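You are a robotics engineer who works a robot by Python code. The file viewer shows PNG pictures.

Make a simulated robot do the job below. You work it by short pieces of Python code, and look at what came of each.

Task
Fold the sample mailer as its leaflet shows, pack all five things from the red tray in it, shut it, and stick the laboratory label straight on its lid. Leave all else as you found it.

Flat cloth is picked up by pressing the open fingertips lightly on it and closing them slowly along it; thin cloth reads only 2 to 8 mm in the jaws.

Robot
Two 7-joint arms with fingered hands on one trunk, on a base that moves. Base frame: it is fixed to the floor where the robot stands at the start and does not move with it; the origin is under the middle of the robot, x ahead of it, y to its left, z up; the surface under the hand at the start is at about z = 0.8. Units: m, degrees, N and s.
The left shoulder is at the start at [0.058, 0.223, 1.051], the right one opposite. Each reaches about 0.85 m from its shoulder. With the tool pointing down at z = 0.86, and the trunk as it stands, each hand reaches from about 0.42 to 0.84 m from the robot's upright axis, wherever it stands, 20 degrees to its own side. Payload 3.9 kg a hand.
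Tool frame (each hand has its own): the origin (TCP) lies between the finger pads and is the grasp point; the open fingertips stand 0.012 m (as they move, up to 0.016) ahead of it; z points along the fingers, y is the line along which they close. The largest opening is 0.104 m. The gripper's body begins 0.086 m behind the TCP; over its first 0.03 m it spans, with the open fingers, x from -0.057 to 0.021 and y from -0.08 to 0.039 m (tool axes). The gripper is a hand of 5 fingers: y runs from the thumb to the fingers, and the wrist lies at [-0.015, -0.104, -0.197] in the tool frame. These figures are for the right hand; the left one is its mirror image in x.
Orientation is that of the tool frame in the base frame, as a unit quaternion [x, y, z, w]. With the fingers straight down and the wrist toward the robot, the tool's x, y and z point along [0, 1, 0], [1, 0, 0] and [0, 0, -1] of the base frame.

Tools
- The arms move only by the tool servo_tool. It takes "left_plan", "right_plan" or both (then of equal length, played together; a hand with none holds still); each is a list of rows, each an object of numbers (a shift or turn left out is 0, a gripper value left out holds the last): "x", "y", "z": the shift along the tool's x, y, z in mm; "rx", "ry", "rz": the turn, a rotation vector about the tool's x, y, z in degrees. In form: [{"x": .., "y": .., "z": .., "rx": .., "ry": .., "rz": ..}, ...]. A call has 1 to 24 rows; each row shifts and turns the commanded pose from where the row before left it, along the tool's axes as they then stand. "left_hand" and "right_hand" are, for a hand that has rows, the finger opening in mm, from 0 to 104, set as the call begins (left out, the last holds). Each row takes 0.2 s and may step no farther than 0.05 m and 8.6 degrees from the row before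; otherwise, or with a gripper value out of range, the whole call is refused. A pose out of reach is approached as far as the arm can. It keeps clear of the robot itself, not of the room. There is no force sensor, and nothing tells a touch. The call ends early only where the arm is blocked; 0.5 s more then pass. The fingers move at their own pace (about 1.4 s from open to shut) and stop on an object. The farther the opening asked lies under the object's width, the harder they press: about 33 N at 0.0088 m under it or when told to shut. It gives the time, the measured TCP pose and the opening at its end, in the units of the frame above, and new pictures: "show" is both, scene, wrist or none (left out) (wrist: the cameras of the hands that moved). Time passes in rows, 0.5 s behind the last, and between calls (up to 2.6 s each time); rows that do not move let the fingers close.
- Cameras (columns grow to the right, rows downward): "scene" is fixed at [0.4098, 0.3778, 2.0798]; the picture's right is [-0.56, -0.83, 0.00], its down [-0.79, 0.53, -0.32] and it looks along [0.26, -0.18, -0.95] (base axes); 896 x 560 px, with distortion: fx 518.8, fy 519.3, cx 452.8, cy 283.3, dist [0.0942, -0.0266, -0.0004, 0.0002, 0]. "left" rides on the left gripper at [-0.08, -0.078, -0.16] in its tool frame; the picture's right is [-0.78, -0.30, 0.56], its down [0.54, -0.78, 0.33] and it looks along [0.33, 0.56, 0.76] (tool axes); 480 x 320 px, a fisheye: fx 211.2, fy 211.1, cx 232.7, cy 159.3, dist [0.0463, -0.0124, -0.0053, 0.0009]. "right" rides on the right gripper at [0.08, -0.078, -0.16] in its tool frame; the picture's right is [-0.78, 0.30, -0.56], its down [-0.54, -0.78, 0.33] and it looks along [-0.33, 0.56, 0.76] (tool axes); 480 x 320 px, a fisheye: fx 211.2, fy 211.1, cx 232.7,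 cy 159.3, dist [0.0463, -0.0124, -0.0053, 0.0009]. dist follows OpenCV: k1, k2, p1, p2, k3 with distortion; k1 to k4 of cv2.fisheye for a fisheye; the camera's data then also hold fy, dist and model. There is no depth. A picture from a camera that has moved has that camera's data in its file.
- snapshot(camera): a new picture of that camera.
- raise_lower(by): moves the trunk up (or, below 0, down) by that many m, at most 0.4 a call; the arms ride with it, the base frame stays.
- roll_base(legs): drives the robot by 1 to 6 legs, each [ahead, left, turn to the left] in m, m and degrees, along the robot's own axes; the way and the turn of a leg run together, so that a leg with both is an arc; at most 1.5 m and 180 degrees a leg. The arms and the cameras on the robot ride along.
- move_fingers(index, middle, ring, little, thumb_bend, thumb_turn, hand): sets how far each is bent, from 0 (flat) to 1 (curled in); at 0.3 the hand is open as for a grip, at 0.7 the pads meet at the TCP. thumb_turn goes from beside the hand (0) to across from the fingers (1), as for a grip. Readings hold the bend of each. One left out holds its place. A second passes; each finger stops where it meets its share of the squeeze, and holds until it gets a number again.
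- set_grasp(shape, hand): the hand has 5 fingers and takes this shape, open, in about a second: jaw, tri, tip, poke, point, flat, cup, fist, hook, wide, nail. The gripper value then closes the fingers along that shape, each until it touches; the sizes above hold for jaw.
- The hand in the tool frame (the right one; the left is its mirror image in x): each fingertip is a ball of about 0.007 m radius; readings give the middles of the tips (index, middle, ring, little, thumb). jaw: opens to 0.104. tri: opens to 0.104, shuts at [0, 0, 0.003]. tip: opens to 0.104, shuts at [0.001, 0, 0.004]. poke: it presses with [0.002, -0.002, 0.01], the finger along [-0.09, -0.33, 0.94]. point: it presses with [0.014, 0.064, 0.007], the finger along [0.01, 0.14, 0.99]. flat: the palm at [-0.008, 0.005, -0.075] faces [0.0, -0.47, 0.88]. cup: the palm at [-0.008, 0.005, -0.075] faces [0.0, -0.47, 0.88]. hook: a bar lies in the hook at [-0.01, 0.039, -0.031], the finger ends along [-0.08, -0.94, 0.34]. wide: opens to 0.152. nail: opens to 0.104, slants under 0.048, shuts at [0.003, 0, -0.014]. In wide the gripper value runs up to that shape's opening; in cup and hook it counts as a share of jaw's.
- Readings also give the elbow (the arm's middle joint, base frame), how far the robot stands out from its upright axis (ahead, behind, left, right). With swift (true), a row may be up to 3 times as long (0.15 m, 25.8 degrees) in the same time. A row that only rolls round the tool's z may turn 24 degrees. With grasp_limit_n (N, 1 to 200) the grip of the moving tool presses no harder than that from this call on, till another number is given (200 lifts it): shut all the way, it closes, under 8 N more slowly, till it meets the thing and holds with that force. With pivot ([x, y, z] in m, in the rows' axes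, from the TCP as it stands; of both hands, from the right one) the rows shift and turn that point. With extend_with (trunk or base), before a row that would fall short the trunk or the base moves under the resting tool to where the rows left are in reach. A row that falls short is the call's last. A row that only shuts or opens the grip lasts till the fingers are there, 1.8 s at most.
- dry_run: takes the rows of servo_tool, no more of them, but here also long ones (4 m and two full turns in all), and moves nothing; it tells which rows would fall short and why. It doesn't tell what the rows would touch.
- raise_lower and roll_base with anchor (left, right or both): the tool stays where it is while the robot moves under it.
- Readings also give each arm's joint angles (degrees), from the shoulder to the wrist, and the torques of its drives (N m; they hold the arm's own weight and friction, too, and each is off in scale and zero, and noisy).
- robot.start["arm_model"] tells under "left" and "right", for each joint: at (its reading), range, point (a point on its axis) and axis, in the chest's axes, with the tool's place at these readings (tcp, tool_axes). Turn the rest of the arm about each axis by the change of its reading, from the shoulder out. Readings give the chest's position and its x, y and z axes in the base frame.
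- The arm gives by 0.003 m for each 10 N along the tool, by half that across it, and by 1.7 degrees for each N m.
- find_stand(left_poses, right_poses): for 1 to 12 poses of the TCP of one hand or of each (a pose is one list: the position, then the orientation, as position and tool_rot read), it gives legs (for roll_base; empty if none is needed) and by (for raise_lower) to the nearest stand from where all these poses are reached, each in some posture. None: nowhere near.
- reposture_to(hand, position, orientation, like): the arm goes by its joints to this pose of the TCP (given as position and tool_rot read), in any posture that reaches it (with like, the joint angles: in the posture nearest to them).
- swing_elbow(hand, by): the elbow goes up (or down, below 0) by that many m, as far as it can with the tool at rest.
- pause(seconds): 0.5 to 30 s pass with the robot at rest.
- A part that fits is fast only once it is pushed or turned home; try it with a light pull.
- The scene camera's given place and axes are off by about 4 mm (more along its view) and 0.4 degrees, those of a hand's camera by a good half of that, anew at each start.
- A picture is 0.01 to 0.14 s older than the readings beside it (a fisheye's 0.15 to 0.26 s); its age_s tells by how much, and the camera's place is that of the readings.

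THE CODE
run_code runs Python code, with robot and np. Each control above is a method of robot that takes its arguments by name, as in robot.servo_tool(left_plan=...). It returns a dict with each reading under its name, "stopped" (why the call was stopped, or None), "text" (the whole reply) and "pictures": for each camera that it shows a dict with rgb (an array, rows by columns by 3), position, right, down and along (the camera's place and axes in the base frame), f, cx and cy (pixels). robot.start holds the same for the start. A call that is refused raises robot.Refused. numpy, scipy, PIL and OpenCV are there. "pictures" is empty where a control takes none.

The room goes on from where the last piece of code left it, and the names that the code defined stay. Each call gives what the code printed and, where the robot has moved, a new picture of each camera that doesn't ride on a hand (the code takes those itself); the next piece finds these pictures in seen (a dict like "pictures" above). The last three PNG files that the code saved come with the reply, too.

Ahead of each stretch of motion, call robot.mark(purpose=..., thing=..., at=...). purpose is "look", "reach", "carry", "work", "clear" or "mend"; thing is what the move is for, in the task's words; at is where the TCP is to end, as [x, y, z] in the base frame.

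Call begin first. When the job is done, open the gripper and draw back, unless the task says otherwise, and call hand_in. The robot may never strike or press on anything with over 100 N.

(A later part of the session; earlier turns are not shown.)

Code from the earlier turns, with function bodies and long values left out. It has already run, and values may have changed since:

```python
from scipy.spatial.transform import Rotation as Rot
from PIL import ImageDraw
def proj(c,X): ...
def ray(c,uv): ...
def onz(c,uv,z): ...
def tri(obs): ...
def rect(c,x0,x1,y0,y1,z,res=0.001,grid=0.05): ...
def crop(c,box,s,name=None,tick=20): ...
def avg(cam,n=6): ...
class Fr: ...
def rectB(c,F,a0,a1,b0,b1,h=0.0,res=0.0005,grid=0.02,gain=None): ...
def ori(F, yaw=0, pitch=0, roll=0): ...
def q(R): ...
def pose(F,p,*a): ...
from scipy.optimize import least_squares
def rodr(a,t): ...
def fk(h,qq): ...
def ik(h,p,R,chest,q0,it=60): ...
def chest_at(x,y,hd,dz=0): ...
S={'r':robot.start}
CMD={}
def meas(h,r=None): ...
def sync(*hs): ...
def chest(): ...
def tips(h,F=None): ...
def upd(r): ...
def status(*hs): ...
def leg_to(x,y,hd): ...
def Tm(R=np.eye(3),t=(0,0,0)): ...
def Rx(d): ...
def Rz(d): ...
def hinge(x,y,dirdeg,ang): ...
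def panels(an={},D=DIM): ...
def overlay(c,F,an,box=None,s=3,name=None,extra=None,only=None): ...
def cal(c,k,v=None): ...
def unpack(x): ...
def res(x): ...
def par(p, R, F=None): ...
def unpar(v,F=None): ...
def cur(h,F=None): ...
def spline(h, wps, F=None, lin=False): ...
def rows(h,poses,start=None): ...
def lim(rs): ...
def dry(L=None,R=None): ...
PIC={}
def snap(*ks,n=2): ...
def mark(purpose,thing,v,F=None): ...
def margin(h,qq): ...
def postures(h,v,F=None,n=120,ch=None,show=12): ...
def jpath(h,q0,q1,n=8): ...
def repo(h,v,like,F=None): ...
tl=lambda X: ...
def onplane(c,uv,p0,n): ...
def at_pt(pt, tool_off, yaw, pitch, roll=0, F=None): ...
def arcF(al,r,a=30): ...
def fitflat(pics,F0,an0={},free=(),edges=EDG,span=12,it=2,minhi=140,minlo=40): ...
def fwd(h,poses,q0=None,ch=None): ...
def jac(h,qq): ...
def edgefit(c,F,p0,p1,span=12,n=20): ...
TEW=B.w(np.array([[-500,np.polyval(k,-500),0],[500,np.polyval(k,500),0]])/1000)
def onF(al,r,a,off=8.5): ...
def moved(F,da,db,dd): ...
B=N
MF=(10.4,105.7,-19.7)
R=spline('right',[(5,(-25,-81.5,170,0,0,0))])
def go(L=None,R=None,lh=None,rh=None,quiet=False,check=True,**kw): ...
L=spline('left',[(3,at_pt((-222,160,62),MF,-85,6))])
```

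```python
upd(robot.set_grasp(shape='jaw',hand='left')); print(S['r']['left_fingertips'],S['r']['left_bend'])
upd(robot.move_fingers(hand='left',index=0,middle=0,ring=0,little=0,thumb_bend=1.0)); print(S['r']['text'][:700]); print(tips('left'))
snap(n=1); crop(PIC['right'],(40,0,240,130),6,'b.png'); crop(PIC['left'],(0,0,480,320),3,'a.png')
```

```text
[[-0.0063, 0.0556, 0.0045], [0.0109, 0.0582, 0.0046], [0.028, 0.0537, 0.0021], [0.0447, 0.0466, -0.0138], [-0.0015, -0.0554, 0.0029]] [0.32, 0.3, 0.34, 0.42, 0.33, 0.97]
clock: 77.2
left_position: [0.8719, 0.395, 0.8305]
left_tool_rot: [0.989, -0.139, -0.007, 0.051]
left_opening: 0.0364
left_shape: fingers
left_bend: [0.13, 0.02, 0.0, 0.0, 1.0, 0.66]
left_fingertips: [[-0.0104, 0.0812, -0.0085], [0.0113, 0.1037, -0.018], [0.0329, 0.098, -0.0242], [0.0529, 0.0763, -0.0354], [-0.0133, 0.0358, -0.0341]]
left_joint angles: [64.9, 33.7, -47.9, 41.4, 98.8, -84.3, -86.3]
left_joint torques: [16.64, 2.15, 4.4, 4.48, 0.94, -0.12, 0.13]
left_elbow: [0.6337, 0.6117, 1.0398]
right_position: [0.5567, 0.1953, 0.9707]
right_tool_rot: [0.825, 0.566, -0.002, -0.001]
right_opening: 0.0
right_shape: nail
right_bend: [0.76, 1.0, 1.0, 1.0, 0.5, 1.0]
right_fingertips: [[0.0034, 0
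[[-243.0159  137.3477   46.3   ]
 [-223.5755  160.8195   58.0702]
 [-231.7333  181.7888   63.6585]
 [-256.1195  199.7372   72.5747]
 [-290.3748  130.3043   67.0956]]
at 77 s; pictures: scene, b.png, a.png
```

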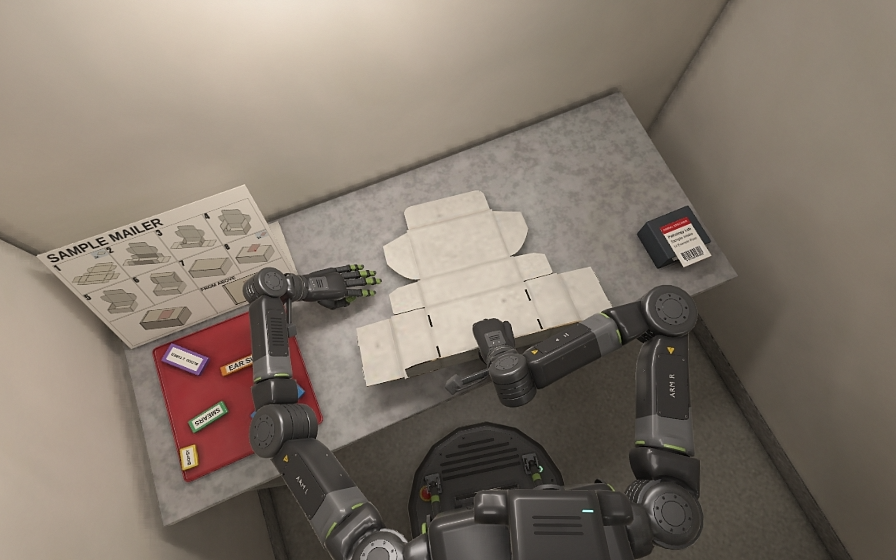

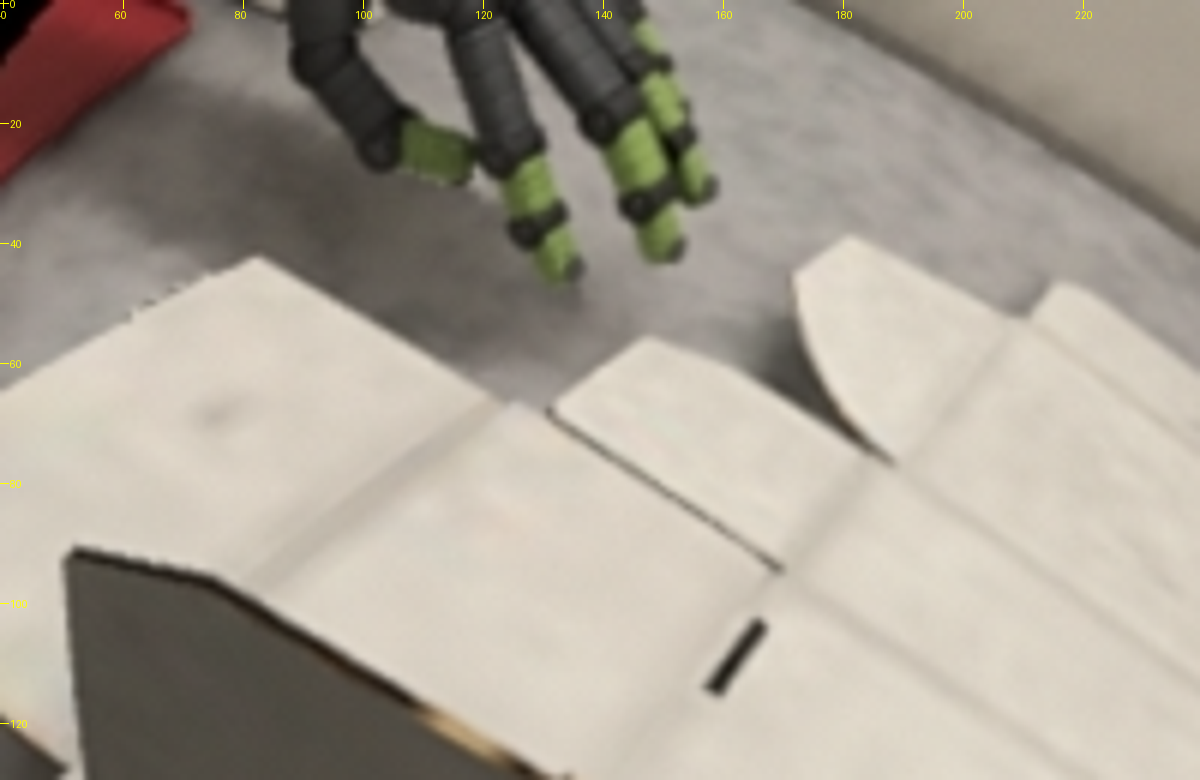

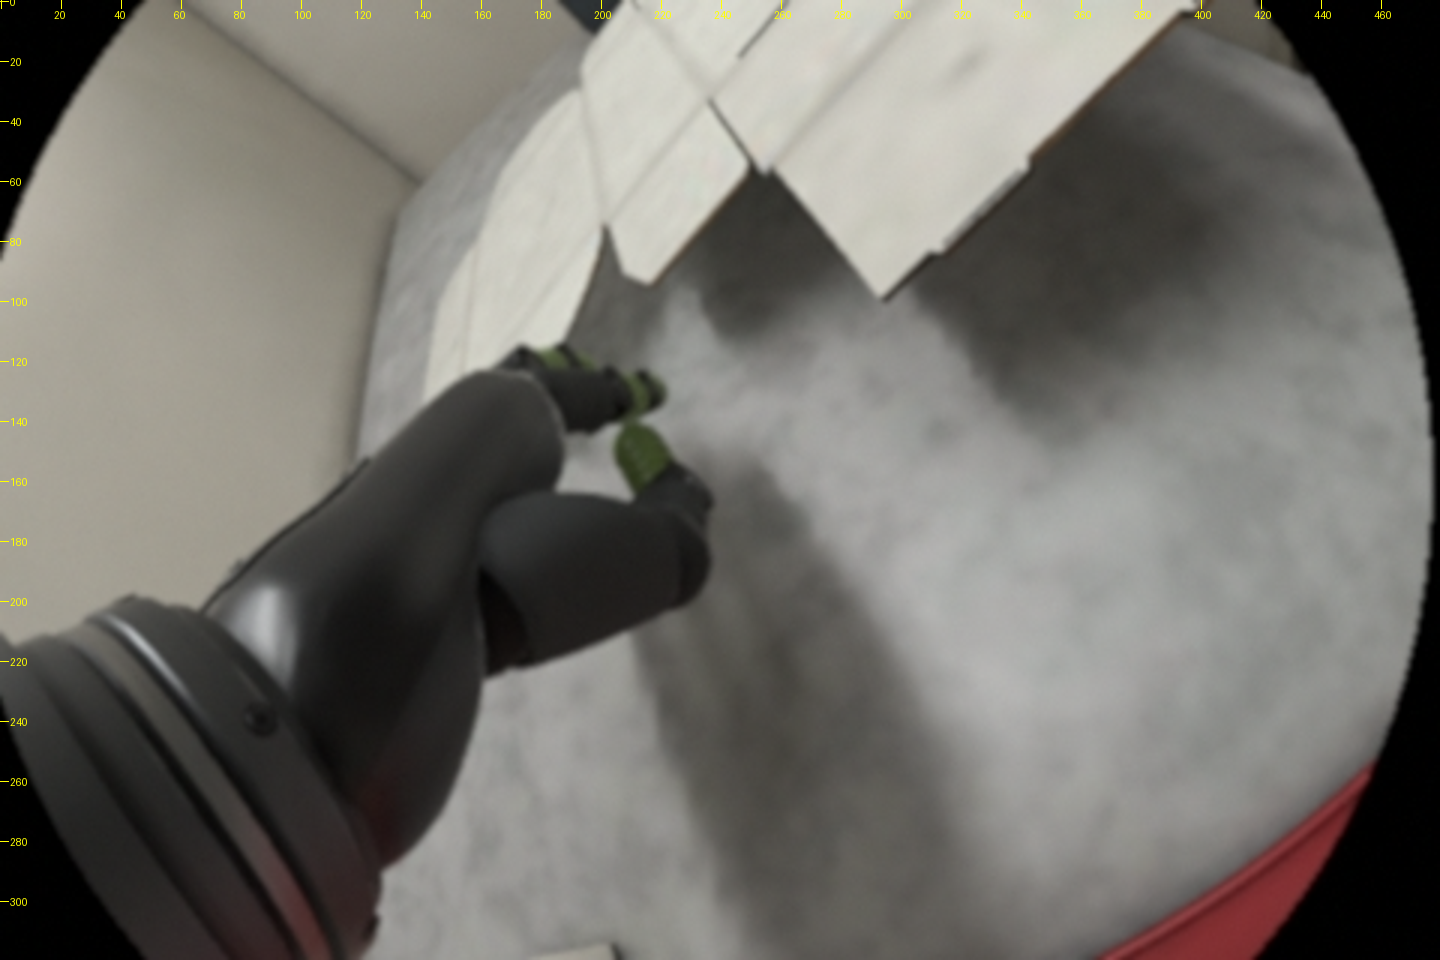

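```python
p,R=meas('left'); tl=lambda X:((X-p)@R*1000).round(1)
for n,a,b in [('thumb tip',(213,149),(114.5,25)),('IP',(229,165),(103.5,22)),('MCP',(223,187),(93.5,7))]:
    X,e=tri([(PIC['left'],a),(PIC['right'],b)]); print(n,tl(X),e)
for n,a,b in [('side back',(294,99.5),(83,42)),('ear out front',(250,54),(132,67.5)),('ear out top',(215.5,94.5),(147,55.5)),('notch',(201,74),(188.5,76.5)),('slit',(236,32),(169.5,94.5))]:
    X,e=tri([(PIC['left'],a),(PIC['right'],b)]); print(n,(B.l(X)*1000).round(1),e)
for n,a,b in [('wing1',(384.5,246),(181.5,38.5)),('wing2',(387,264),(171.5,45))]:
    X,e=tri([(PIC['scene'],a),(PIC['right'],b)]); print(n,(B.l(X)*1000).round(1),e)
print(robot.dry_run(left_plan=[{}])['text'])
```

```text
thumb tip [-14.9  31.5 -35.8] [array([0.9, 0.1]), array([ 0.3, -0.3])]
IP [-22.2   9.7 -36.1] [array([-1.3, -0.1]), array([-0.4,  0.4])]
MCP [-23.1 -17.  -59. ] [array([-2.9, -0.2]), array([-0.8,  0.7])]
side back [-298.8   51.9   71.6] [array([0.1, 0. ]), array([ 0., -0.])]
ear out front [-203.6   64.5   70.8] [array([-0.4, -0. ]), array([-0.2,  0.2])]
ear out top [-207.7  122.3   55.9] [array([0.9, 0.1]), array([ 0.4, -0.4])]
notch [-124.4  144.1   50.4] [array([0.1, 0. ]), array([ 0., -0.])]
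slit [-128.5   64.6   70.3] [array([0.6, 0. ]), array([ 0.4, -0.4])]
wing1 [-196.2  261.6   27.7] [array([-0.4,  0.2]), array([0.5, 0.2])]
wing2 [-197.8  207.3   37.7] [array([ 0.1, -0.1]), array([-0.1, -0. ])]
every row is in reach
left fingertips at the last pose, as now bent (base frame): [[0.839, 0.322, 0.849], [0.854, 0.295, 0.86], [0.877, 0.295, 0.865], [0.902, 0.312, 0.875], [0.85, 0.368, 0.869]]
at 77 s; pictures: scene
```

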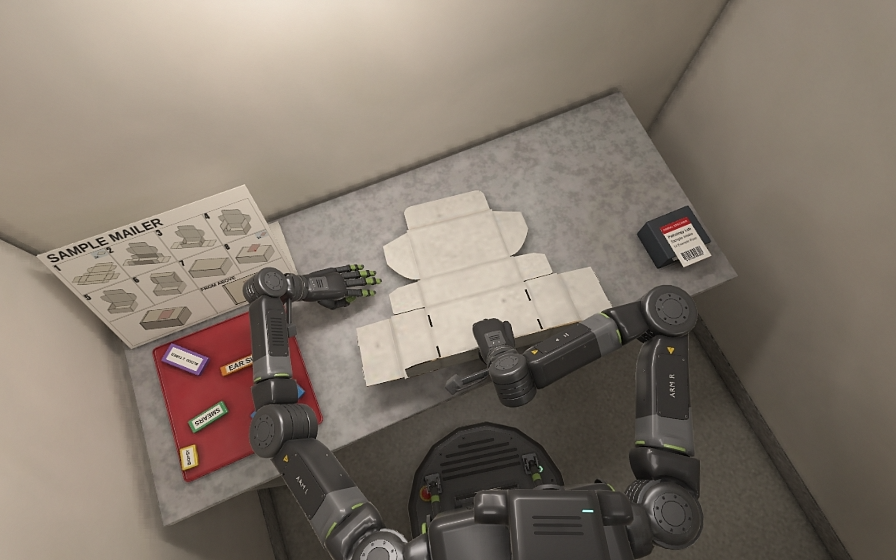

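```python
IF=(-10.4,81.2,-8.5); MF=(11.3,103.7,-18)
R=spline('right',[(5,(-25,-81.5,198,0,0,0))])
L=spline('left',[(4,at_pt((-225,130,14),IF,-84,6)),(3,at_pt((-170,130,12),IF,-84,6)),(4,at_pt((-108,132,12),IF,-85,6))])
fwd('left',L)
mark('reach','back wall of the sample mailer',par(*L[-1])); go(L,R); print(tips('left'),S['r']['left_fingertips'])
snap(n=1); crop(PIC['right'],(0,0,480,320),3,'b.png'); crop(PIC['left'],(0,0,480,320),3,'a.png')
```

```text
[(0, 32), (0, 33), (0, 35), (0, 35), (0, 37), (0, 38), (0, 40), (0, 41), (0, 41), (0, 42), (0, 43)] [ 61.  25. -51.  50.  94. -72. -74.] elb [-394. -152.  205.]
NOTE ["left joints allow a turn about the tool's z of: [20.0, -200.0]", "right joints allow a turn about the tool's z of: [110.0, -250.0]"]
t 80.6 base [0.2237, 0.3622, -23.0] chest [0.2106, 0.3659, 1.1599]
left tcp [-189.5  135.5   -5.8] err [-1.1  0.1 -0.9] rot [ 0.2 -0.2 -0.3] open 0.054 fingers 
   q [59.8, 24.7, -50.0, 51.2, 92.9, -73.0, -73.4] tau [17.12, 1.05, 4.87, 5.07, 0.96, 0.04, 0.13] elb [-392. -153.  200.]
right tcp [-23.9 -82.6 199.3] err [ 1.1 -1.1  1.3] rot [ 0.2 -0.1  0.2] open 0.0 nail 
   q [96.8, 23.5, -85.0, 129.2, 60.6, -100.8, 99.6] tau [15.19, -0.02, 7.45, -0.87, -0.82, -0.17, 0.11] elb [ 286. -134.  382.]
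[[ -96.1438  131.8618   28.9293]
 [ -86.7019  156.5188   23.688 ]
 [ -97.9637  177.1845   28.0767]
 [-122.4435  195.0345   36.9337]
 [-162.889   129.9183   14.0756]] [[-0.0124, 0.0957, -0.0251], [0.0113, 0.1068, -0.0188], [0.0329, 0.098, -0.0242], [0.0529, 0.0763, -0.0354], [-0.0081, 0.0279, -0.0171]]
at 81 s; pictures: scene, b.png, a.png
```

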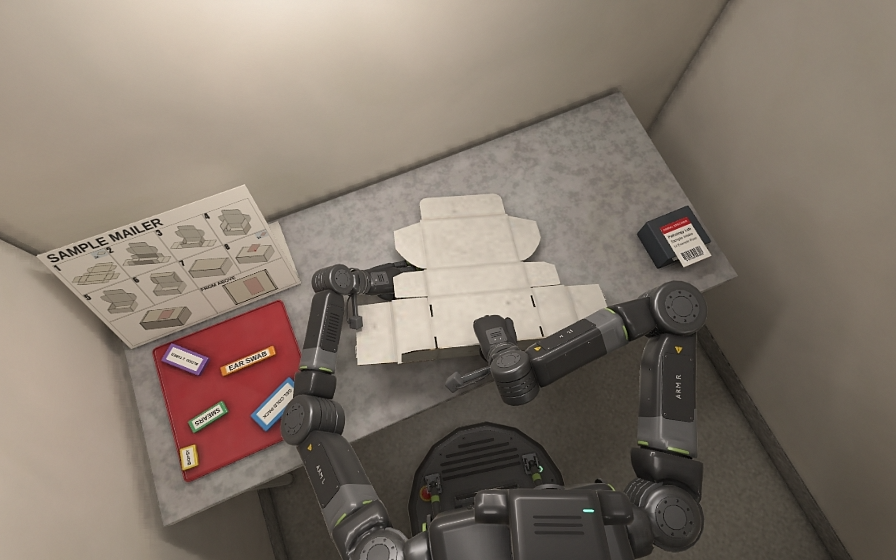

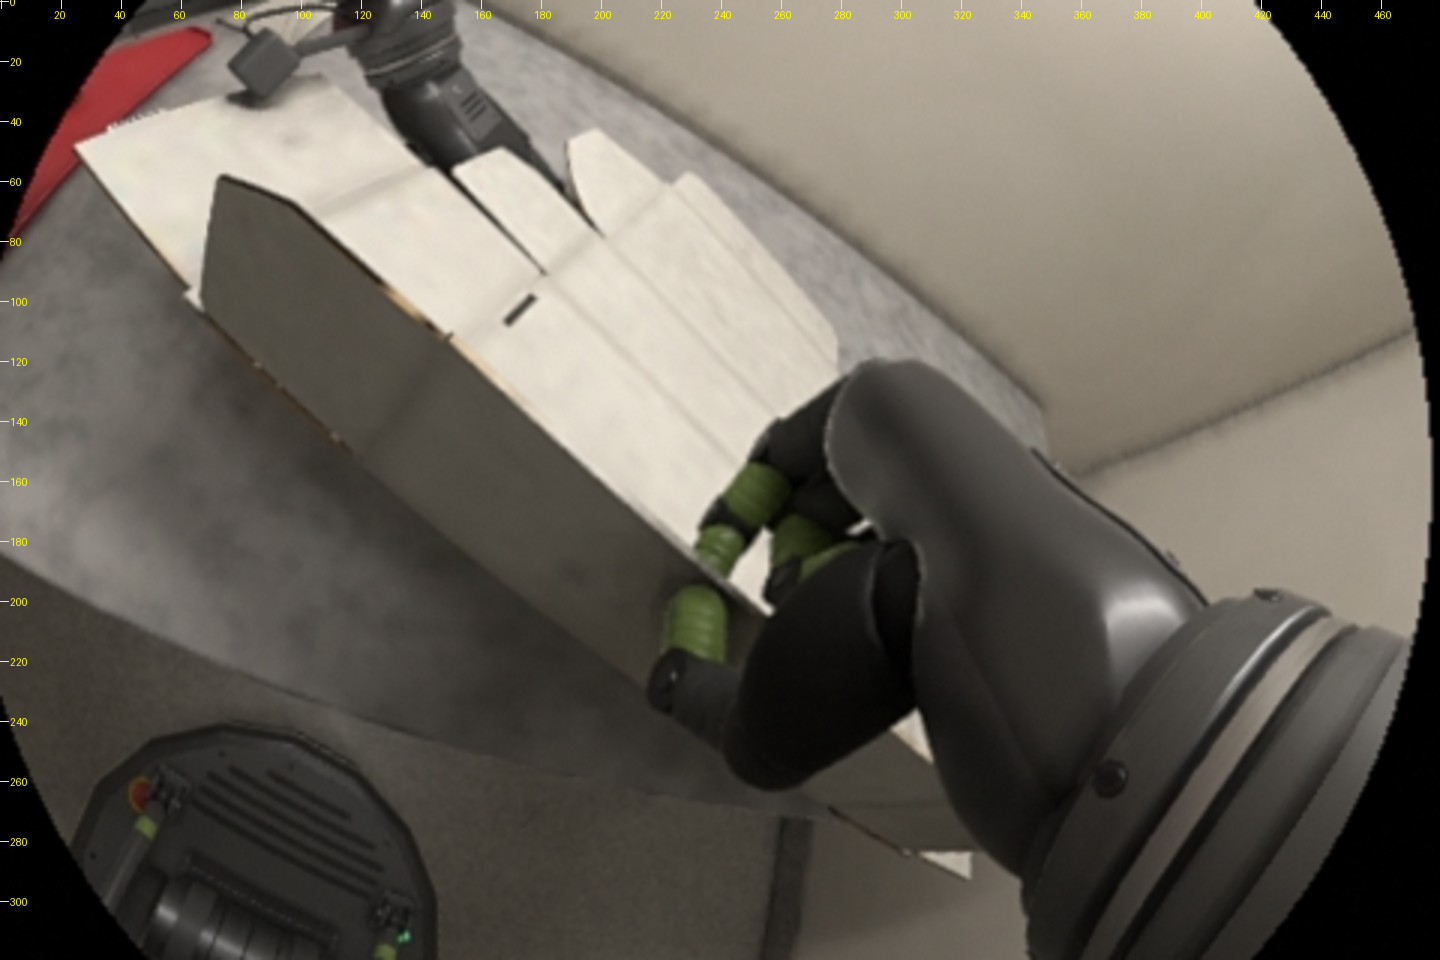

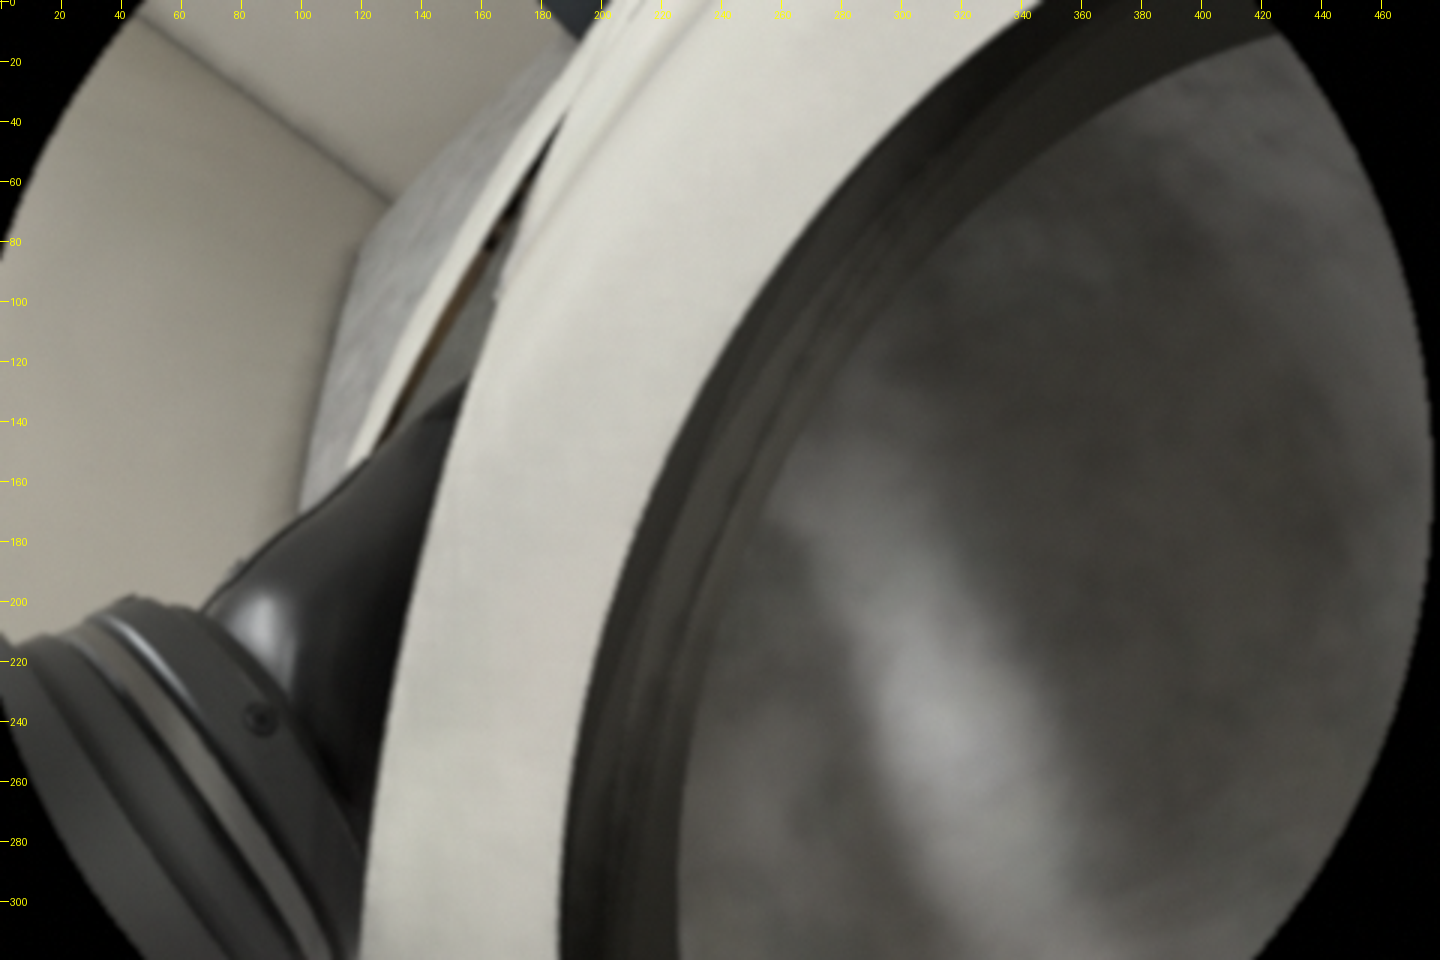

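```python
snap('scene',n=4)
overlay(PIC['scene'],B,{},(340,180,620,390),5,'a.png',extra=B.w(tips('left')/1000),only=['none'])
```

```text
at 81 s; pictures: a.png
```

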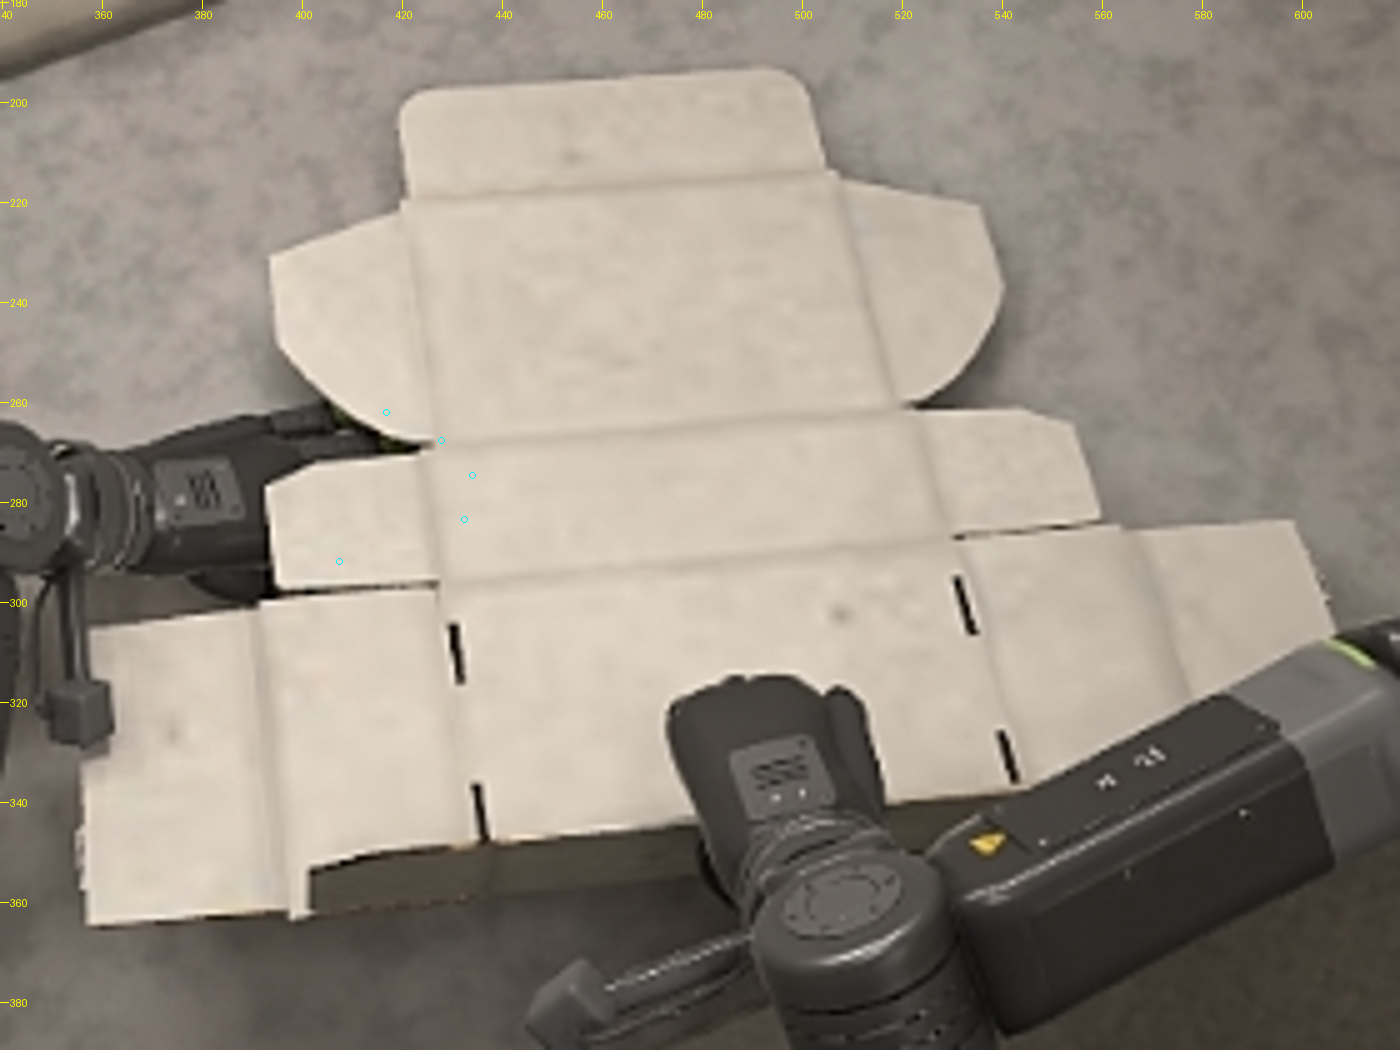

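```python
def fitpick(picks,F0,an0={},free=(),six=False,fixed=False):
    nb=0 if fixed else (6 if six else 3)
    def mk(x):
        v=np.zeros(6); v[:nb]=x[:nb]; F=moved(F0,v[0],v[1],v[2]); F.o=F.o+[0,0,v[3]/1000]; F.R=F.R@Rot.from_euler('xy',v[4:6],degrees=True).as_matrix()
        return F,{**an0,**dict(zip(free,x[nb:]))},v
    def rs(x):
        F,an,v=mk(x); Pn=panels(an)
        return np.concatenate([proj(PIC[c] if isinstance(c,str) else c,F.w((Pn[n][i]+[0,0,0.5])/1000))-uv for c,n,i,uv in picks]+[0.01*(x[nb:]-[an0.get(k,0) for k in free])])
    so=least_squares(rs,np.r_[np.zeros(nb),[an0.get(k,0) for k in free]],loss='soft_l1'); F,an,v=mk(so.x)
    print('pose',v.round(1),'deg',round(F.deg,1),{k:round(float(an[k]),1) for k in free},'res',np.abs(so.fun[:2*len(picks)]).reshape(-1,2).max(1).round(1)); return F,an
pk=[('scene',n,i,uv) for n,i,uv in [('IL',1,(356.5,364)),('IR',1,(598,283.5)),('KL',1,(395,297)),('KL',2,(392.5,277)),('KR',1,(559,283)),('KR',2,(554,264.5)),('WL',5,(393.5,231)),('WR',5,(535,220.5)),('lid',1,(419.5,219.5)),('lid',2,(506.5,213.5))]]
pk+=[('right',n,i,uv) for n,i,uv in [('IL',1,(25,48)),('KL',1,(150.5,56)),('KL',2,(167,49)),('WL',4,(189,47)),('WL',5,(199,42.5)),('FL',2,(73,58.5))]]
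F6,an=fitpick(pk,moved(B,15,-10,-9),{'F':90},['F','K','lid','KL','WL','SL'],six=True)
print(tips('left',F6)); print(F6.l(meas('right')[0]+meas('right')[1]@[0.0035,-0.003,-0.015])*1000)
print((B.l(F6.w(panels(an)['T']/1000))*1000).round(),(B.l(F6.w(panels(an)['IR']/1000))*1000).round())
```

```text
pose [-13.2  -6.1   2.7 114.5 -17.    5.8] deg -27.3 {'F': 75.1, 'K': 0.0, 'lid': 3.0, 'KL': 4.1, 'WL': 0.8, 'SL': -0.1} res [0.6 0.3 0.2 0.6 1.1 0.2 0.3 0.7 0.2 0.5 0.5 0.5 0.3 0.6 1.1 0. ]
[[-103.3894  156.6235  -53.0923]
 [ -96.2191  182.3812  -49.9747]
 [-110.0601  199.9659  -41.4678]
 [-137.1159  212.5655  -31.1935]
 [-167.6717  154.0271  -76.3383]]
[-30.4553 -99.3377  71.3585]
[[-85. 308.  40.]
 [-80. 364.  27.]
 [-74. 376.  23.]
 [-61. 379.  20.]
 [127. 358.   1.]
 [139. 352.   1.]
 [143. 339.   4.]
 [138. 283.  18.]] [[ 221.   38.   70.]
 [ 301.   26.   62.]
 [ 289. -119.  107.]
 [ 209. -113.  116.]]
at 81 s; pictures: none, as the robot has not moved
```

```python
N=moved(B,14.3,-5.8,-6.3); st=N.w([0,-0.405,0]); lg=leg_to(st[0],st[1],N.deg); print(st,lg)
mark('reach','back wall of the sample mailer',at_pt((-100,163,29),(-12.4,95.7,-25.1),-88,6,0,N),N)
r=upd(robot.roll_base(legs=[lg],anchor='both')); status(); print(tips('left',N))
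```

```text
[0.2541 0.3177 0.801 ] [0.0464778192050619, -0.027388174057640827, -4.278196882549398]
t 83.0 base [0.2502, 0.3177, -27.1] chest [0.2416, 0.3234, 1.1589]
left tcp [-190.1  135.8   -5.9] err [-1.6  0.4 -1. ] rot [-0.   0.   0.3] open 0.0546 fingers 
   q [49.8, 41.4, -47.7, 72.4, 96.4, -69.5, -67.0] tau [13.55, 3.48, 6.21, 4.75, 0.8, 0.3, 0.16] elb [-429. -145.  196.]
right tcp [-24.5 -82.3 199. ] err [ 0.5 -0.8  1. ] rot [ 0.1  0.1 -0. ] open 0.0 nail 
   q [96.7, 11.7, -84.5, 129.7, 61.6, -105.0, 106.4] tau [14.77, -0.4, 7.45, -0.89, -0.76, -0.26, 0.1] elb [278. -92. 382.]
[[-125.4886  123.8775   29.0764]
 [-118.5512  149.3848   23.9932]
 [-131.836   168.7943   28.4593]
 [-158.0006  184.054    37.341 ]
 [-192.3431  115.5175   14.2576]]
at 83 s; pictures: scene
```

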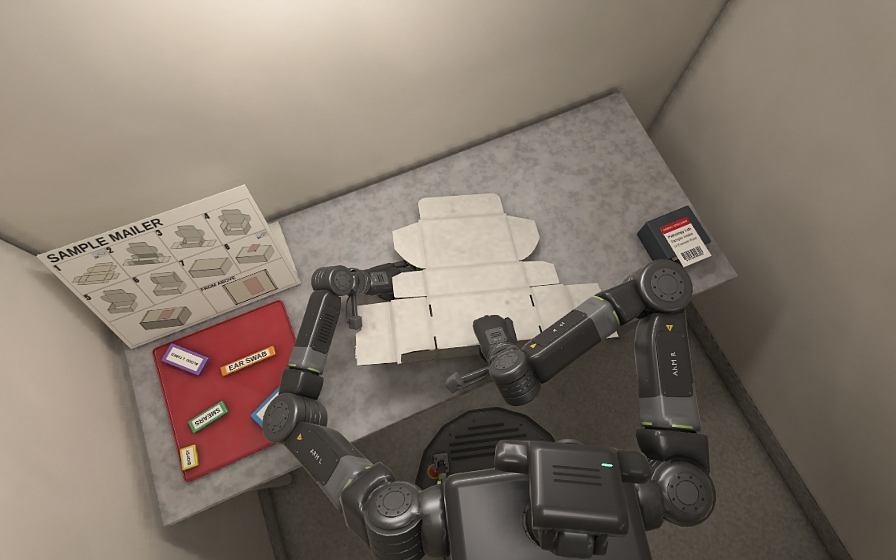

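```python
B=N; IF=(-12.4,95.7,-25.1); c0=cur('right'); print(c0)
L=spline('left',[(4,at_pt((-120,150,29),IF,-85,6)),(6,at_pt((-100,163,29),IF,-88,6))])
R=spline('right',[(2,(c0[0],c0[1],185,4,0,0)),(6,(c0[0],c0[1],85,0,0,0)),(3,(c0[0],c0[1],61,0,0,0))])
mark('carry','sample mailer',par(*R[-1])); go(L,R); print(tips('left'),S['r']['left_fingertips'])
snap(n=1); overlay(PIC['right'],B,{'F':90},None,3,'b.png'); overlay(PIC['scene'],B,{'F':90},(340,180,620,390),5,'a.png',extra=B.w(tips('left')/1000))
```

```text
[-30.7558 -79.5554 198.       6.3      0.       0.    ]
NOTE ["left joints allow a turn about the tool's z of: [20.0, -210.0]", "right joints allow a turn about the tool's z of: [60.0, -90.0]"]
t 86.7 base [0.2502, 0.3177, -27.1] chest [0.242, 0.323, 1.1589]
left tcp [-192.8  170.7   -7.3] err [ 0.1 -1.4 -1.3] rot [-0.3 -0.4  0.3] open 0.0582 fingers 
   q [61.4, 26.6, -50.1, 45.0, 96.8, -79.3, -84.1] tau [16.91, -0.07, 4.59, 5.07, 1.17, -0.16, 0.12] elb [-355. -119.  211.]
right tcp [-29.9 -79.6  61.9] err [ 0.9 -0.1  0.9] rot [ 0.  -0.3 -0.2] open 0.0 nail 
   q [90.0, 7.3, -108.6, 125.7, 44.8, -96.3, 122.3] tau [13.75, -0.35, 6.85, 0.72, -0.69, -0.21, 0.11] elb [248. -52. 333.]
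[[ -95.6738  162.2084   32.1416]
 [ -89.1239  185.2596   23.0486]
 [ -98.6817  207.1211   28.8783]
 [-122.4789  225.9679   35.9577]
 [-167.3892  163.7809   13.0376]] [[-0.0116, 0.1006, -0.0285], [0.0113, 0.1068, -0.0188], [0.0334, 0.0986, -0.0257], [0.0529, 0.0763, -0.0354], [-0.0078, 0.0273, -0.0174]]
at 87 s; pictures: scene, b.png, a.png
```

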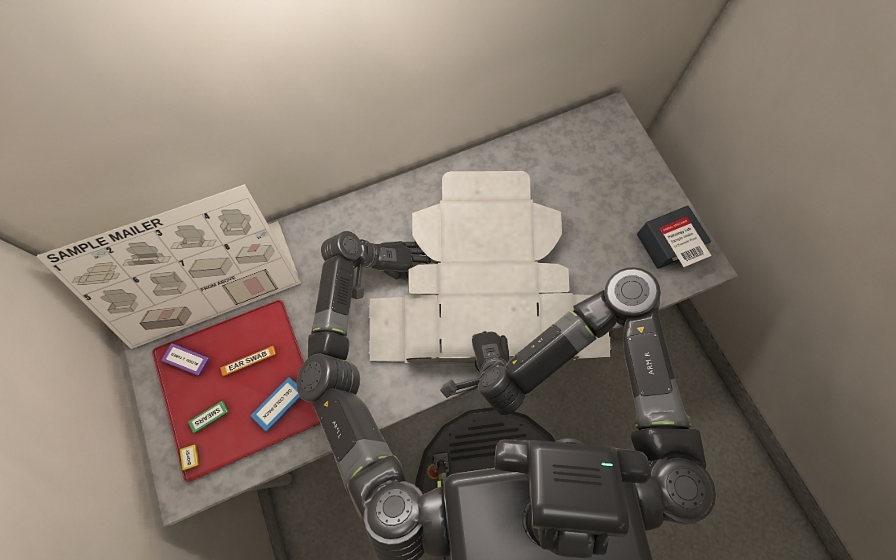

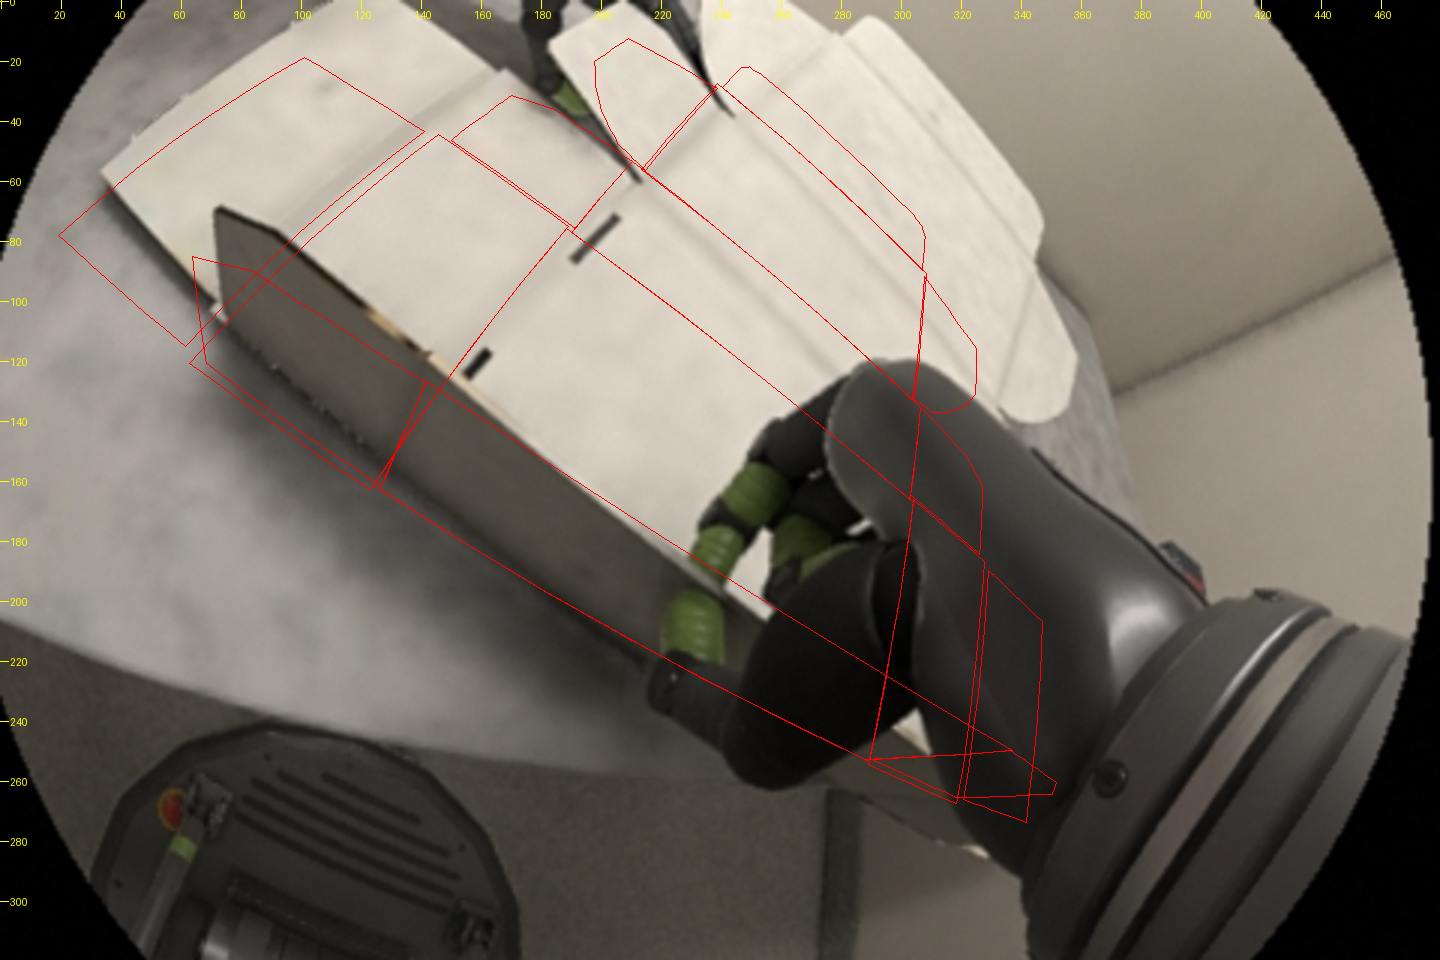

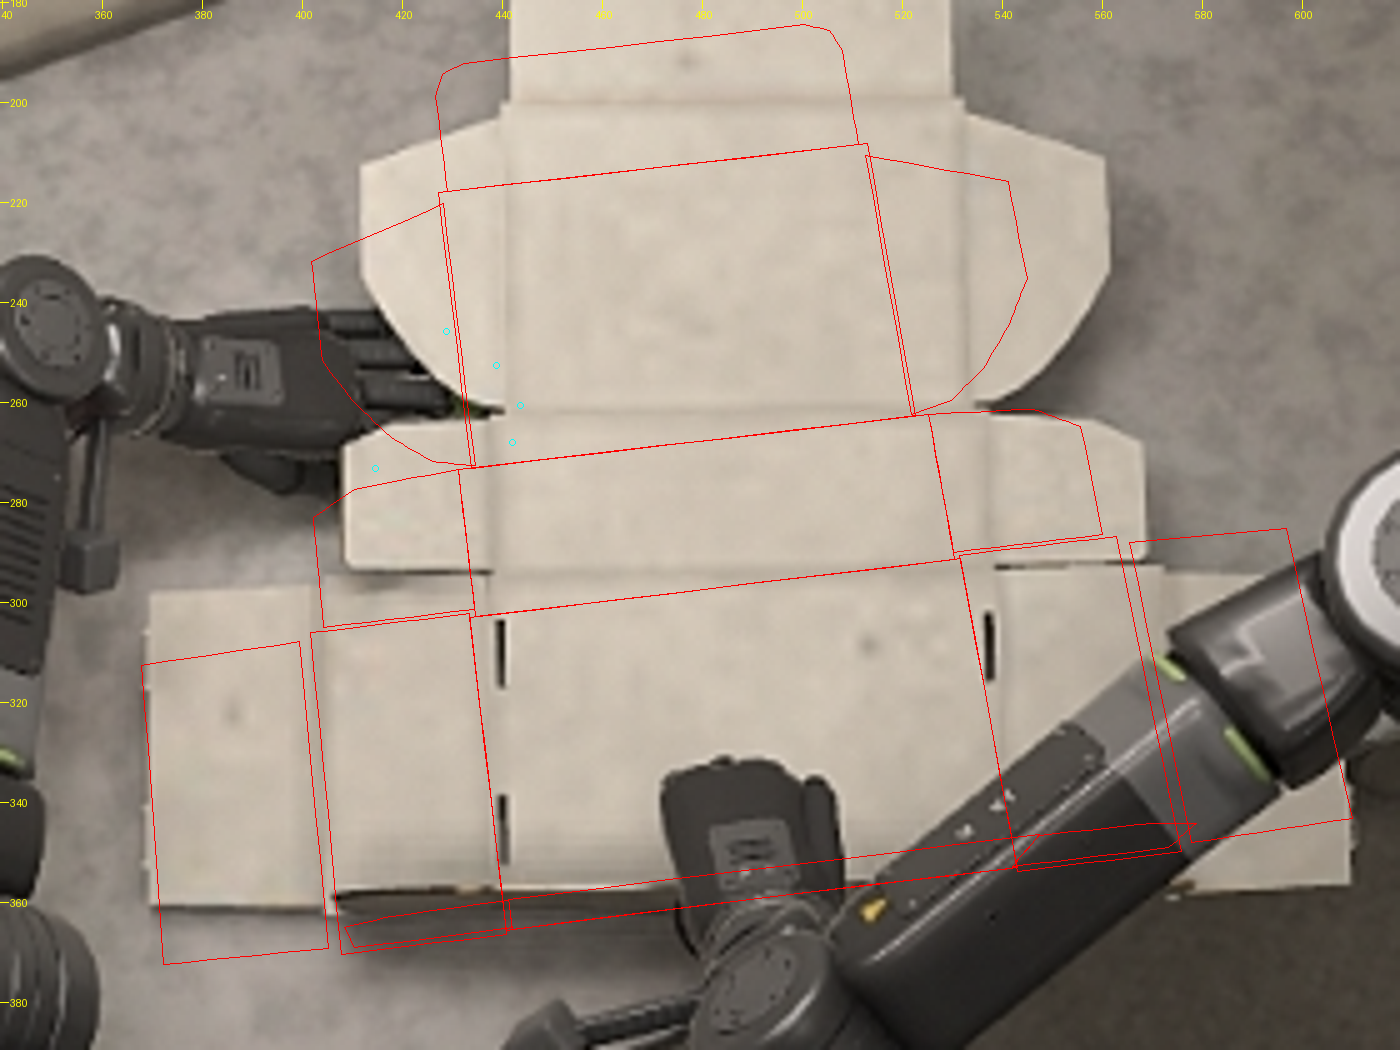

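```python
pk=[('scene',n,i,uv) for n,i,uv in [('IL',1,(369.3,360.5)),('IL',2,(369.3,297.5)),('IR',2,(609.5,356)),('KL',1,(408.5,293)),('KL',2,(408,268)),('KR',1,(568.5,291)),('KR',2,(568,267.5)),('WL',5,(411.5,212.5)),('WR',5,(560.3,211)),('lid',1,(439.7,199.5)),('lid',2,(532,199.5))]]
pk+=[('right',n,i,uv) for n,i,uv in [('IL',1,(33,57)),('KL',1,(182.5,14)),('SL',3,(212.5,60)),('SL',2,(167,22.5)),('FL',2,(71.5,69.5)),('lid',0,(244,38.5))]]
F6,an=fitpick(pk,moved(B,10,0,-6),{'F':90},['F','K','lid','KL','WL','SL'],six=True)
print(tips('left',F6)); print((B.l(F6.w(panels(an)['base']/1000))*1000).round()); print((B.l(TEW)*1000).round())
crop(PIC['left'],(0,0,480,320),3,'a.png')
```

```text
pose [-6.  -3.3  0.6 20.4 13.   2.1] deg -32.7 {'F': 96.4, 'K': 0.9, 'lid': -0.6, 'KL': 20.7, 'WL': 3.7, 'SL': -1.0} res [0.5 0.7 0.6 0.5 0.9 0.2 0.2 0.  0.3 0.7 0.3 0.8 0.9 0.9 1.3 0.  0.3]
[[-114.8329  152.4652  -27.5555]
 [-110.1456  173.4175  -41.5543]
 [-121.9257  194.9622  -40.9917]
 [-147.6353  212.4427  -38.7382]
 [-185.6198  142.5248  -47.579 ]]
[[-132.  -69.    7.]
 [ 123.  -93.   -3.]
 [ 139.   64.   34.]
 [-116.   88.   43.]]
[[-569. -291.    0.]
 [ 435.   -4.    0.]]
at 87 s; pictures: a.png
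```

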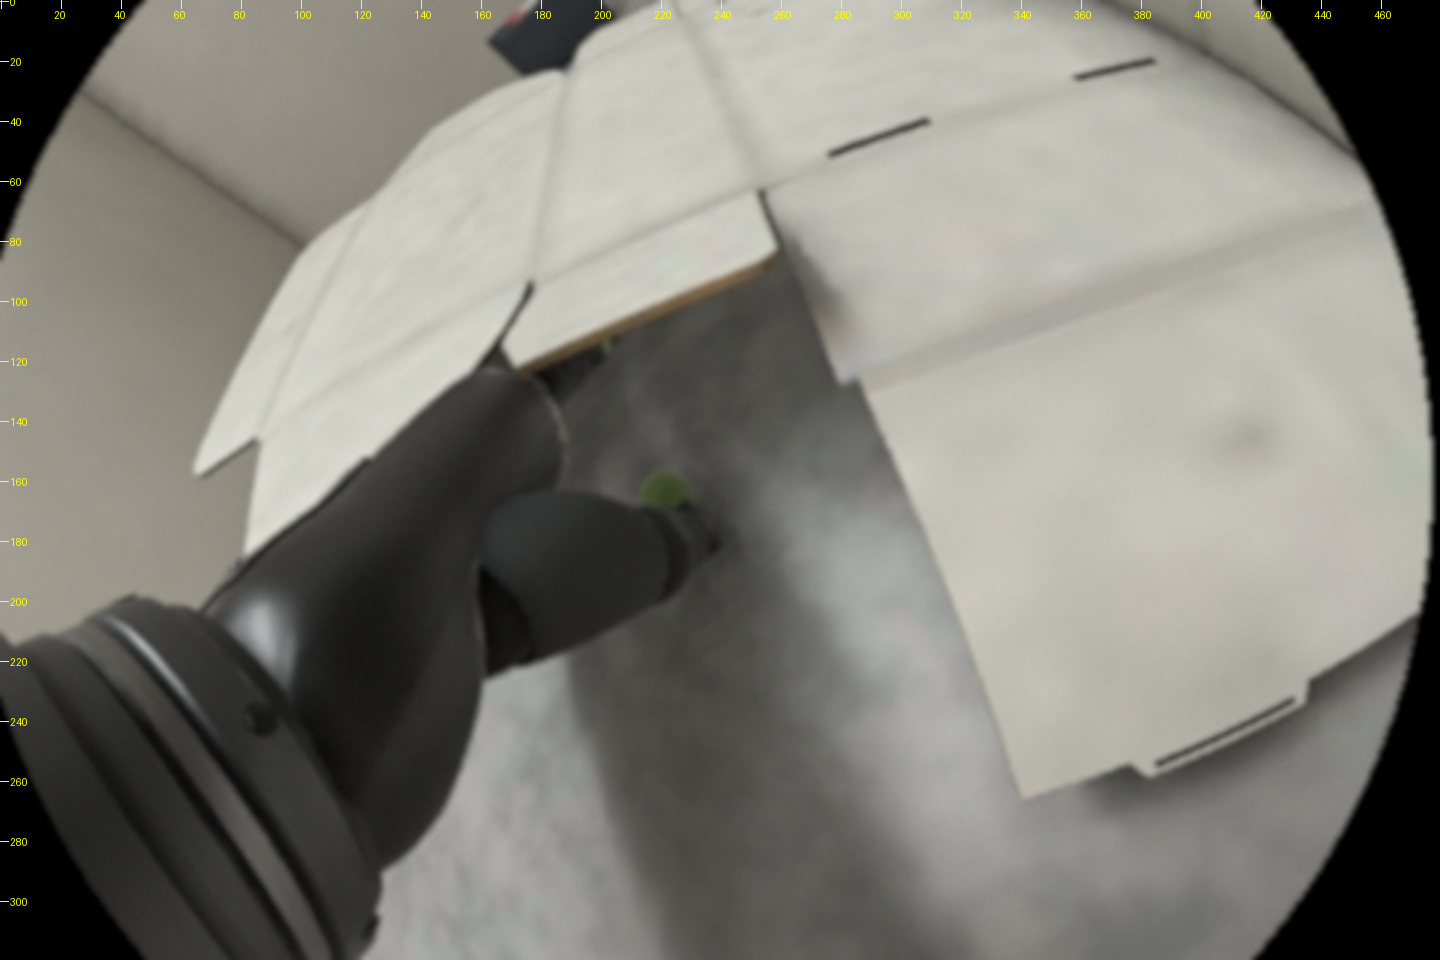

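```python
def chain(pts,rs,n=3):
    out=[]
    for i in range(len(pts)-1):
        for t in np.linspace(0,1,n+1)[(i>0):]: out.append(np.r_[np.array(pts[i])*(1-t)+np.array(pts[i+1])*t,rs[i]*(1-t)+rs[i+1]*t])
    return out
def two(p0,p2,l1,l2,side):
    p0=np.array(p0,float);p2=np.array(p2,float); d=np.linalg.norm(p2-p0); e=(p2-p0)/d; d=min(d,l1+l2-.01); x=(l1*l1-l2*l2+d*d)/(2*d); n=np.array([0,e[2],-e[1]]); n/=np.linalg.norm(n); return p0+e*x+side*n*np.sqrt(max(l1*l1-x*x,0))
def handmodel(h,tp):
    sg=1 if h=='right' else -1; tp=np.array(tp,float)*[sg,1,1]; M={}
    M['wrist']=[np.array([-15,-104,-197,46.])]+chain([(-15,-74,-157),(-15,-54,-130)],[34,28],2)
    M['palm']=sum([chain([(-15+(x+17)*.55,-42,-122),(x,-5,-100),(x,22+dy,-80+dz)],[18,16,13],3) for x,dy,dz in ((8,0,0),(-9,3,1),(-26,0,0),(-44,-6,-3))],[])
    M['cam']=chain([(15,-78,-160),(70,-85,-170)],[10,9],4)+[np.array([85,-86,-171,21.])]
    for i,(x,dy,dz,k) in enumerate(((8,0,0,1),(-9,3,1,1.07),(-26,0,0,1),(-44,-6,-3,.8))):
        m=np.array([x,22+dy,-78+dz]); t=tp[i]; d=np.linalg.norm(t-m); L=np.array([50,26,19.])*k
        bs=np.linspace(0,1.8,100); ex=L[0]+L[1]*np.cos(bs)+L[2]*np.cos(1.7*bs); ey=L[1]*np.sin(bs)+L[2]*np.sin(1.7*bs); j=np.argmin(abs(np.hypot(ex,ey)-d)); b=bs[j]
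        a0=np.arctan2(t[2]-m[2],t[1]-m[1])-np.arctan2(ey[j],ex[j]); u=lambda a:np.array([0,np.cos(a),np.sin(a)])
        p1=m+L[0]*u(a0)+[(t[0]-x)*.5,0,0]; p2=p1+L[1]*u(a0+b)+[(t[0]-x)*.3,0,0]
        M['f%d'%i]=chain([m,p1,p2,t],[10,8.5,7.5,7],3)
    t=tp[4]; c0=np.array([2,-28,-97.]); dd=np.array([0,.94,.34]) if t[2]<-8 else np.array([0,.35,.94]) if t[1]>-25 else np.array([0,-.1,1.])
    ip=t-19*dd; mc=two(c0,ip,45,36,-1)
    M['th']=chain([c0,mc,ip,t],[17,12,9,7.7],3)
    return {k:np.array(v)*[sg,1,1,1] for k,v in M.items()}
def HM(h): return handmodel(h,np.array(S['r'][h+'_fingertips'])*1000)
def drawhand(im,c,M,pose,box,s):
    d=ImageDraw.Draw(im); p,R=pose
    for k,v in M.items():
        X=p+v[:,:3]@R.T/1000; uv=(proj(c,X)-box[:2]+.5)*s; rr=v[:,3]/1000/((X-c['position'])@c['along'] if c['model']!='fisheye' else np.linalg.norm(X-c['position'],axis=1))*c['f']*s
        for (x,y),r in zip(uv,rr): d.ellipse([x-r,y-r,x+r,y+r],outline=(0,255,255))
    return im
def pdist(X,Pn):
    o=Pn[0]; n=np.cross(Pn[1]-o,Pn[2]-o); n/=np.linalg.norm(n); h=(X-o)@n; Y=X-h[:,None]*n; ins=np.ones(len(X),bool); best=np.full(len(X),1e9); cen=Pn.mean(0)
    for i in range(len(Pn)):
        a,b=Pn[i],Pn[(i+1)%len(Pn)]; e=b-a; m=np.cross(n,e); m*=np.sign(m@(cen-a)); ins&=(Y-a)@m>=0
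        t=np.clip((X-a)@e/(e@e),0,1); best=np.minimum(best,np.linalg.norm(X-a-t[:,None]*e,axis=1))
    return np.where(ins,abs(h),best)
def place(M,v,F=None):
    F=F or B; R=F.R.T@ori(F,*v[3:6]); return {k:np.c_[np.array(v[:3])+s[:,:3]@R.T,s[:,3]] for k,s in M.items()}
def clear(M,v,an,thr=6):
    W=place(M,v); Pn=panels(an); out=[]
    for k,s in W.items():
        t=(s[:,2]-s[:,3]).min()
        if t<thr: out.append((k,'table',round(t)))
        for n,P_ in Pn.items():
            if P_[:,2].max()<1: continue
            d=(pdist(s[:,:3],P_)-s[:,3]-1).min()
            if d<thr: out.append((k,n,round(d)))
    return out
def hh(ML,vl,MR,vr):
    A=place(ML,vl);C=place(MR,vr); return min((round((np.linalg.norm(a[:,None,:3]-c[None,:,:3],axis=2)-a[:,None,3]-c[None,:,3]).min()),k,j) for k,a in A.items() for j,c in C.items())
snap('scene',n=3)
box=(310,220,550,420); im=crop(PIC['scene'],box,6)
for h in ('left','right'): drawhand(im,PIC['scene'],HM(h),meas(h),box,6)
im.save('a.png')
box=(0,0,480,320); im=crop(PIC['right'],box,3); M=HM('right'); drawhand(im,PIC['right'],{k:M[k] for k in M if k not in('cam','wrist')},meas('right'),box,3); im.save('b.png')
```

```text
at 87 s; pictures: a.png, b.png
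```

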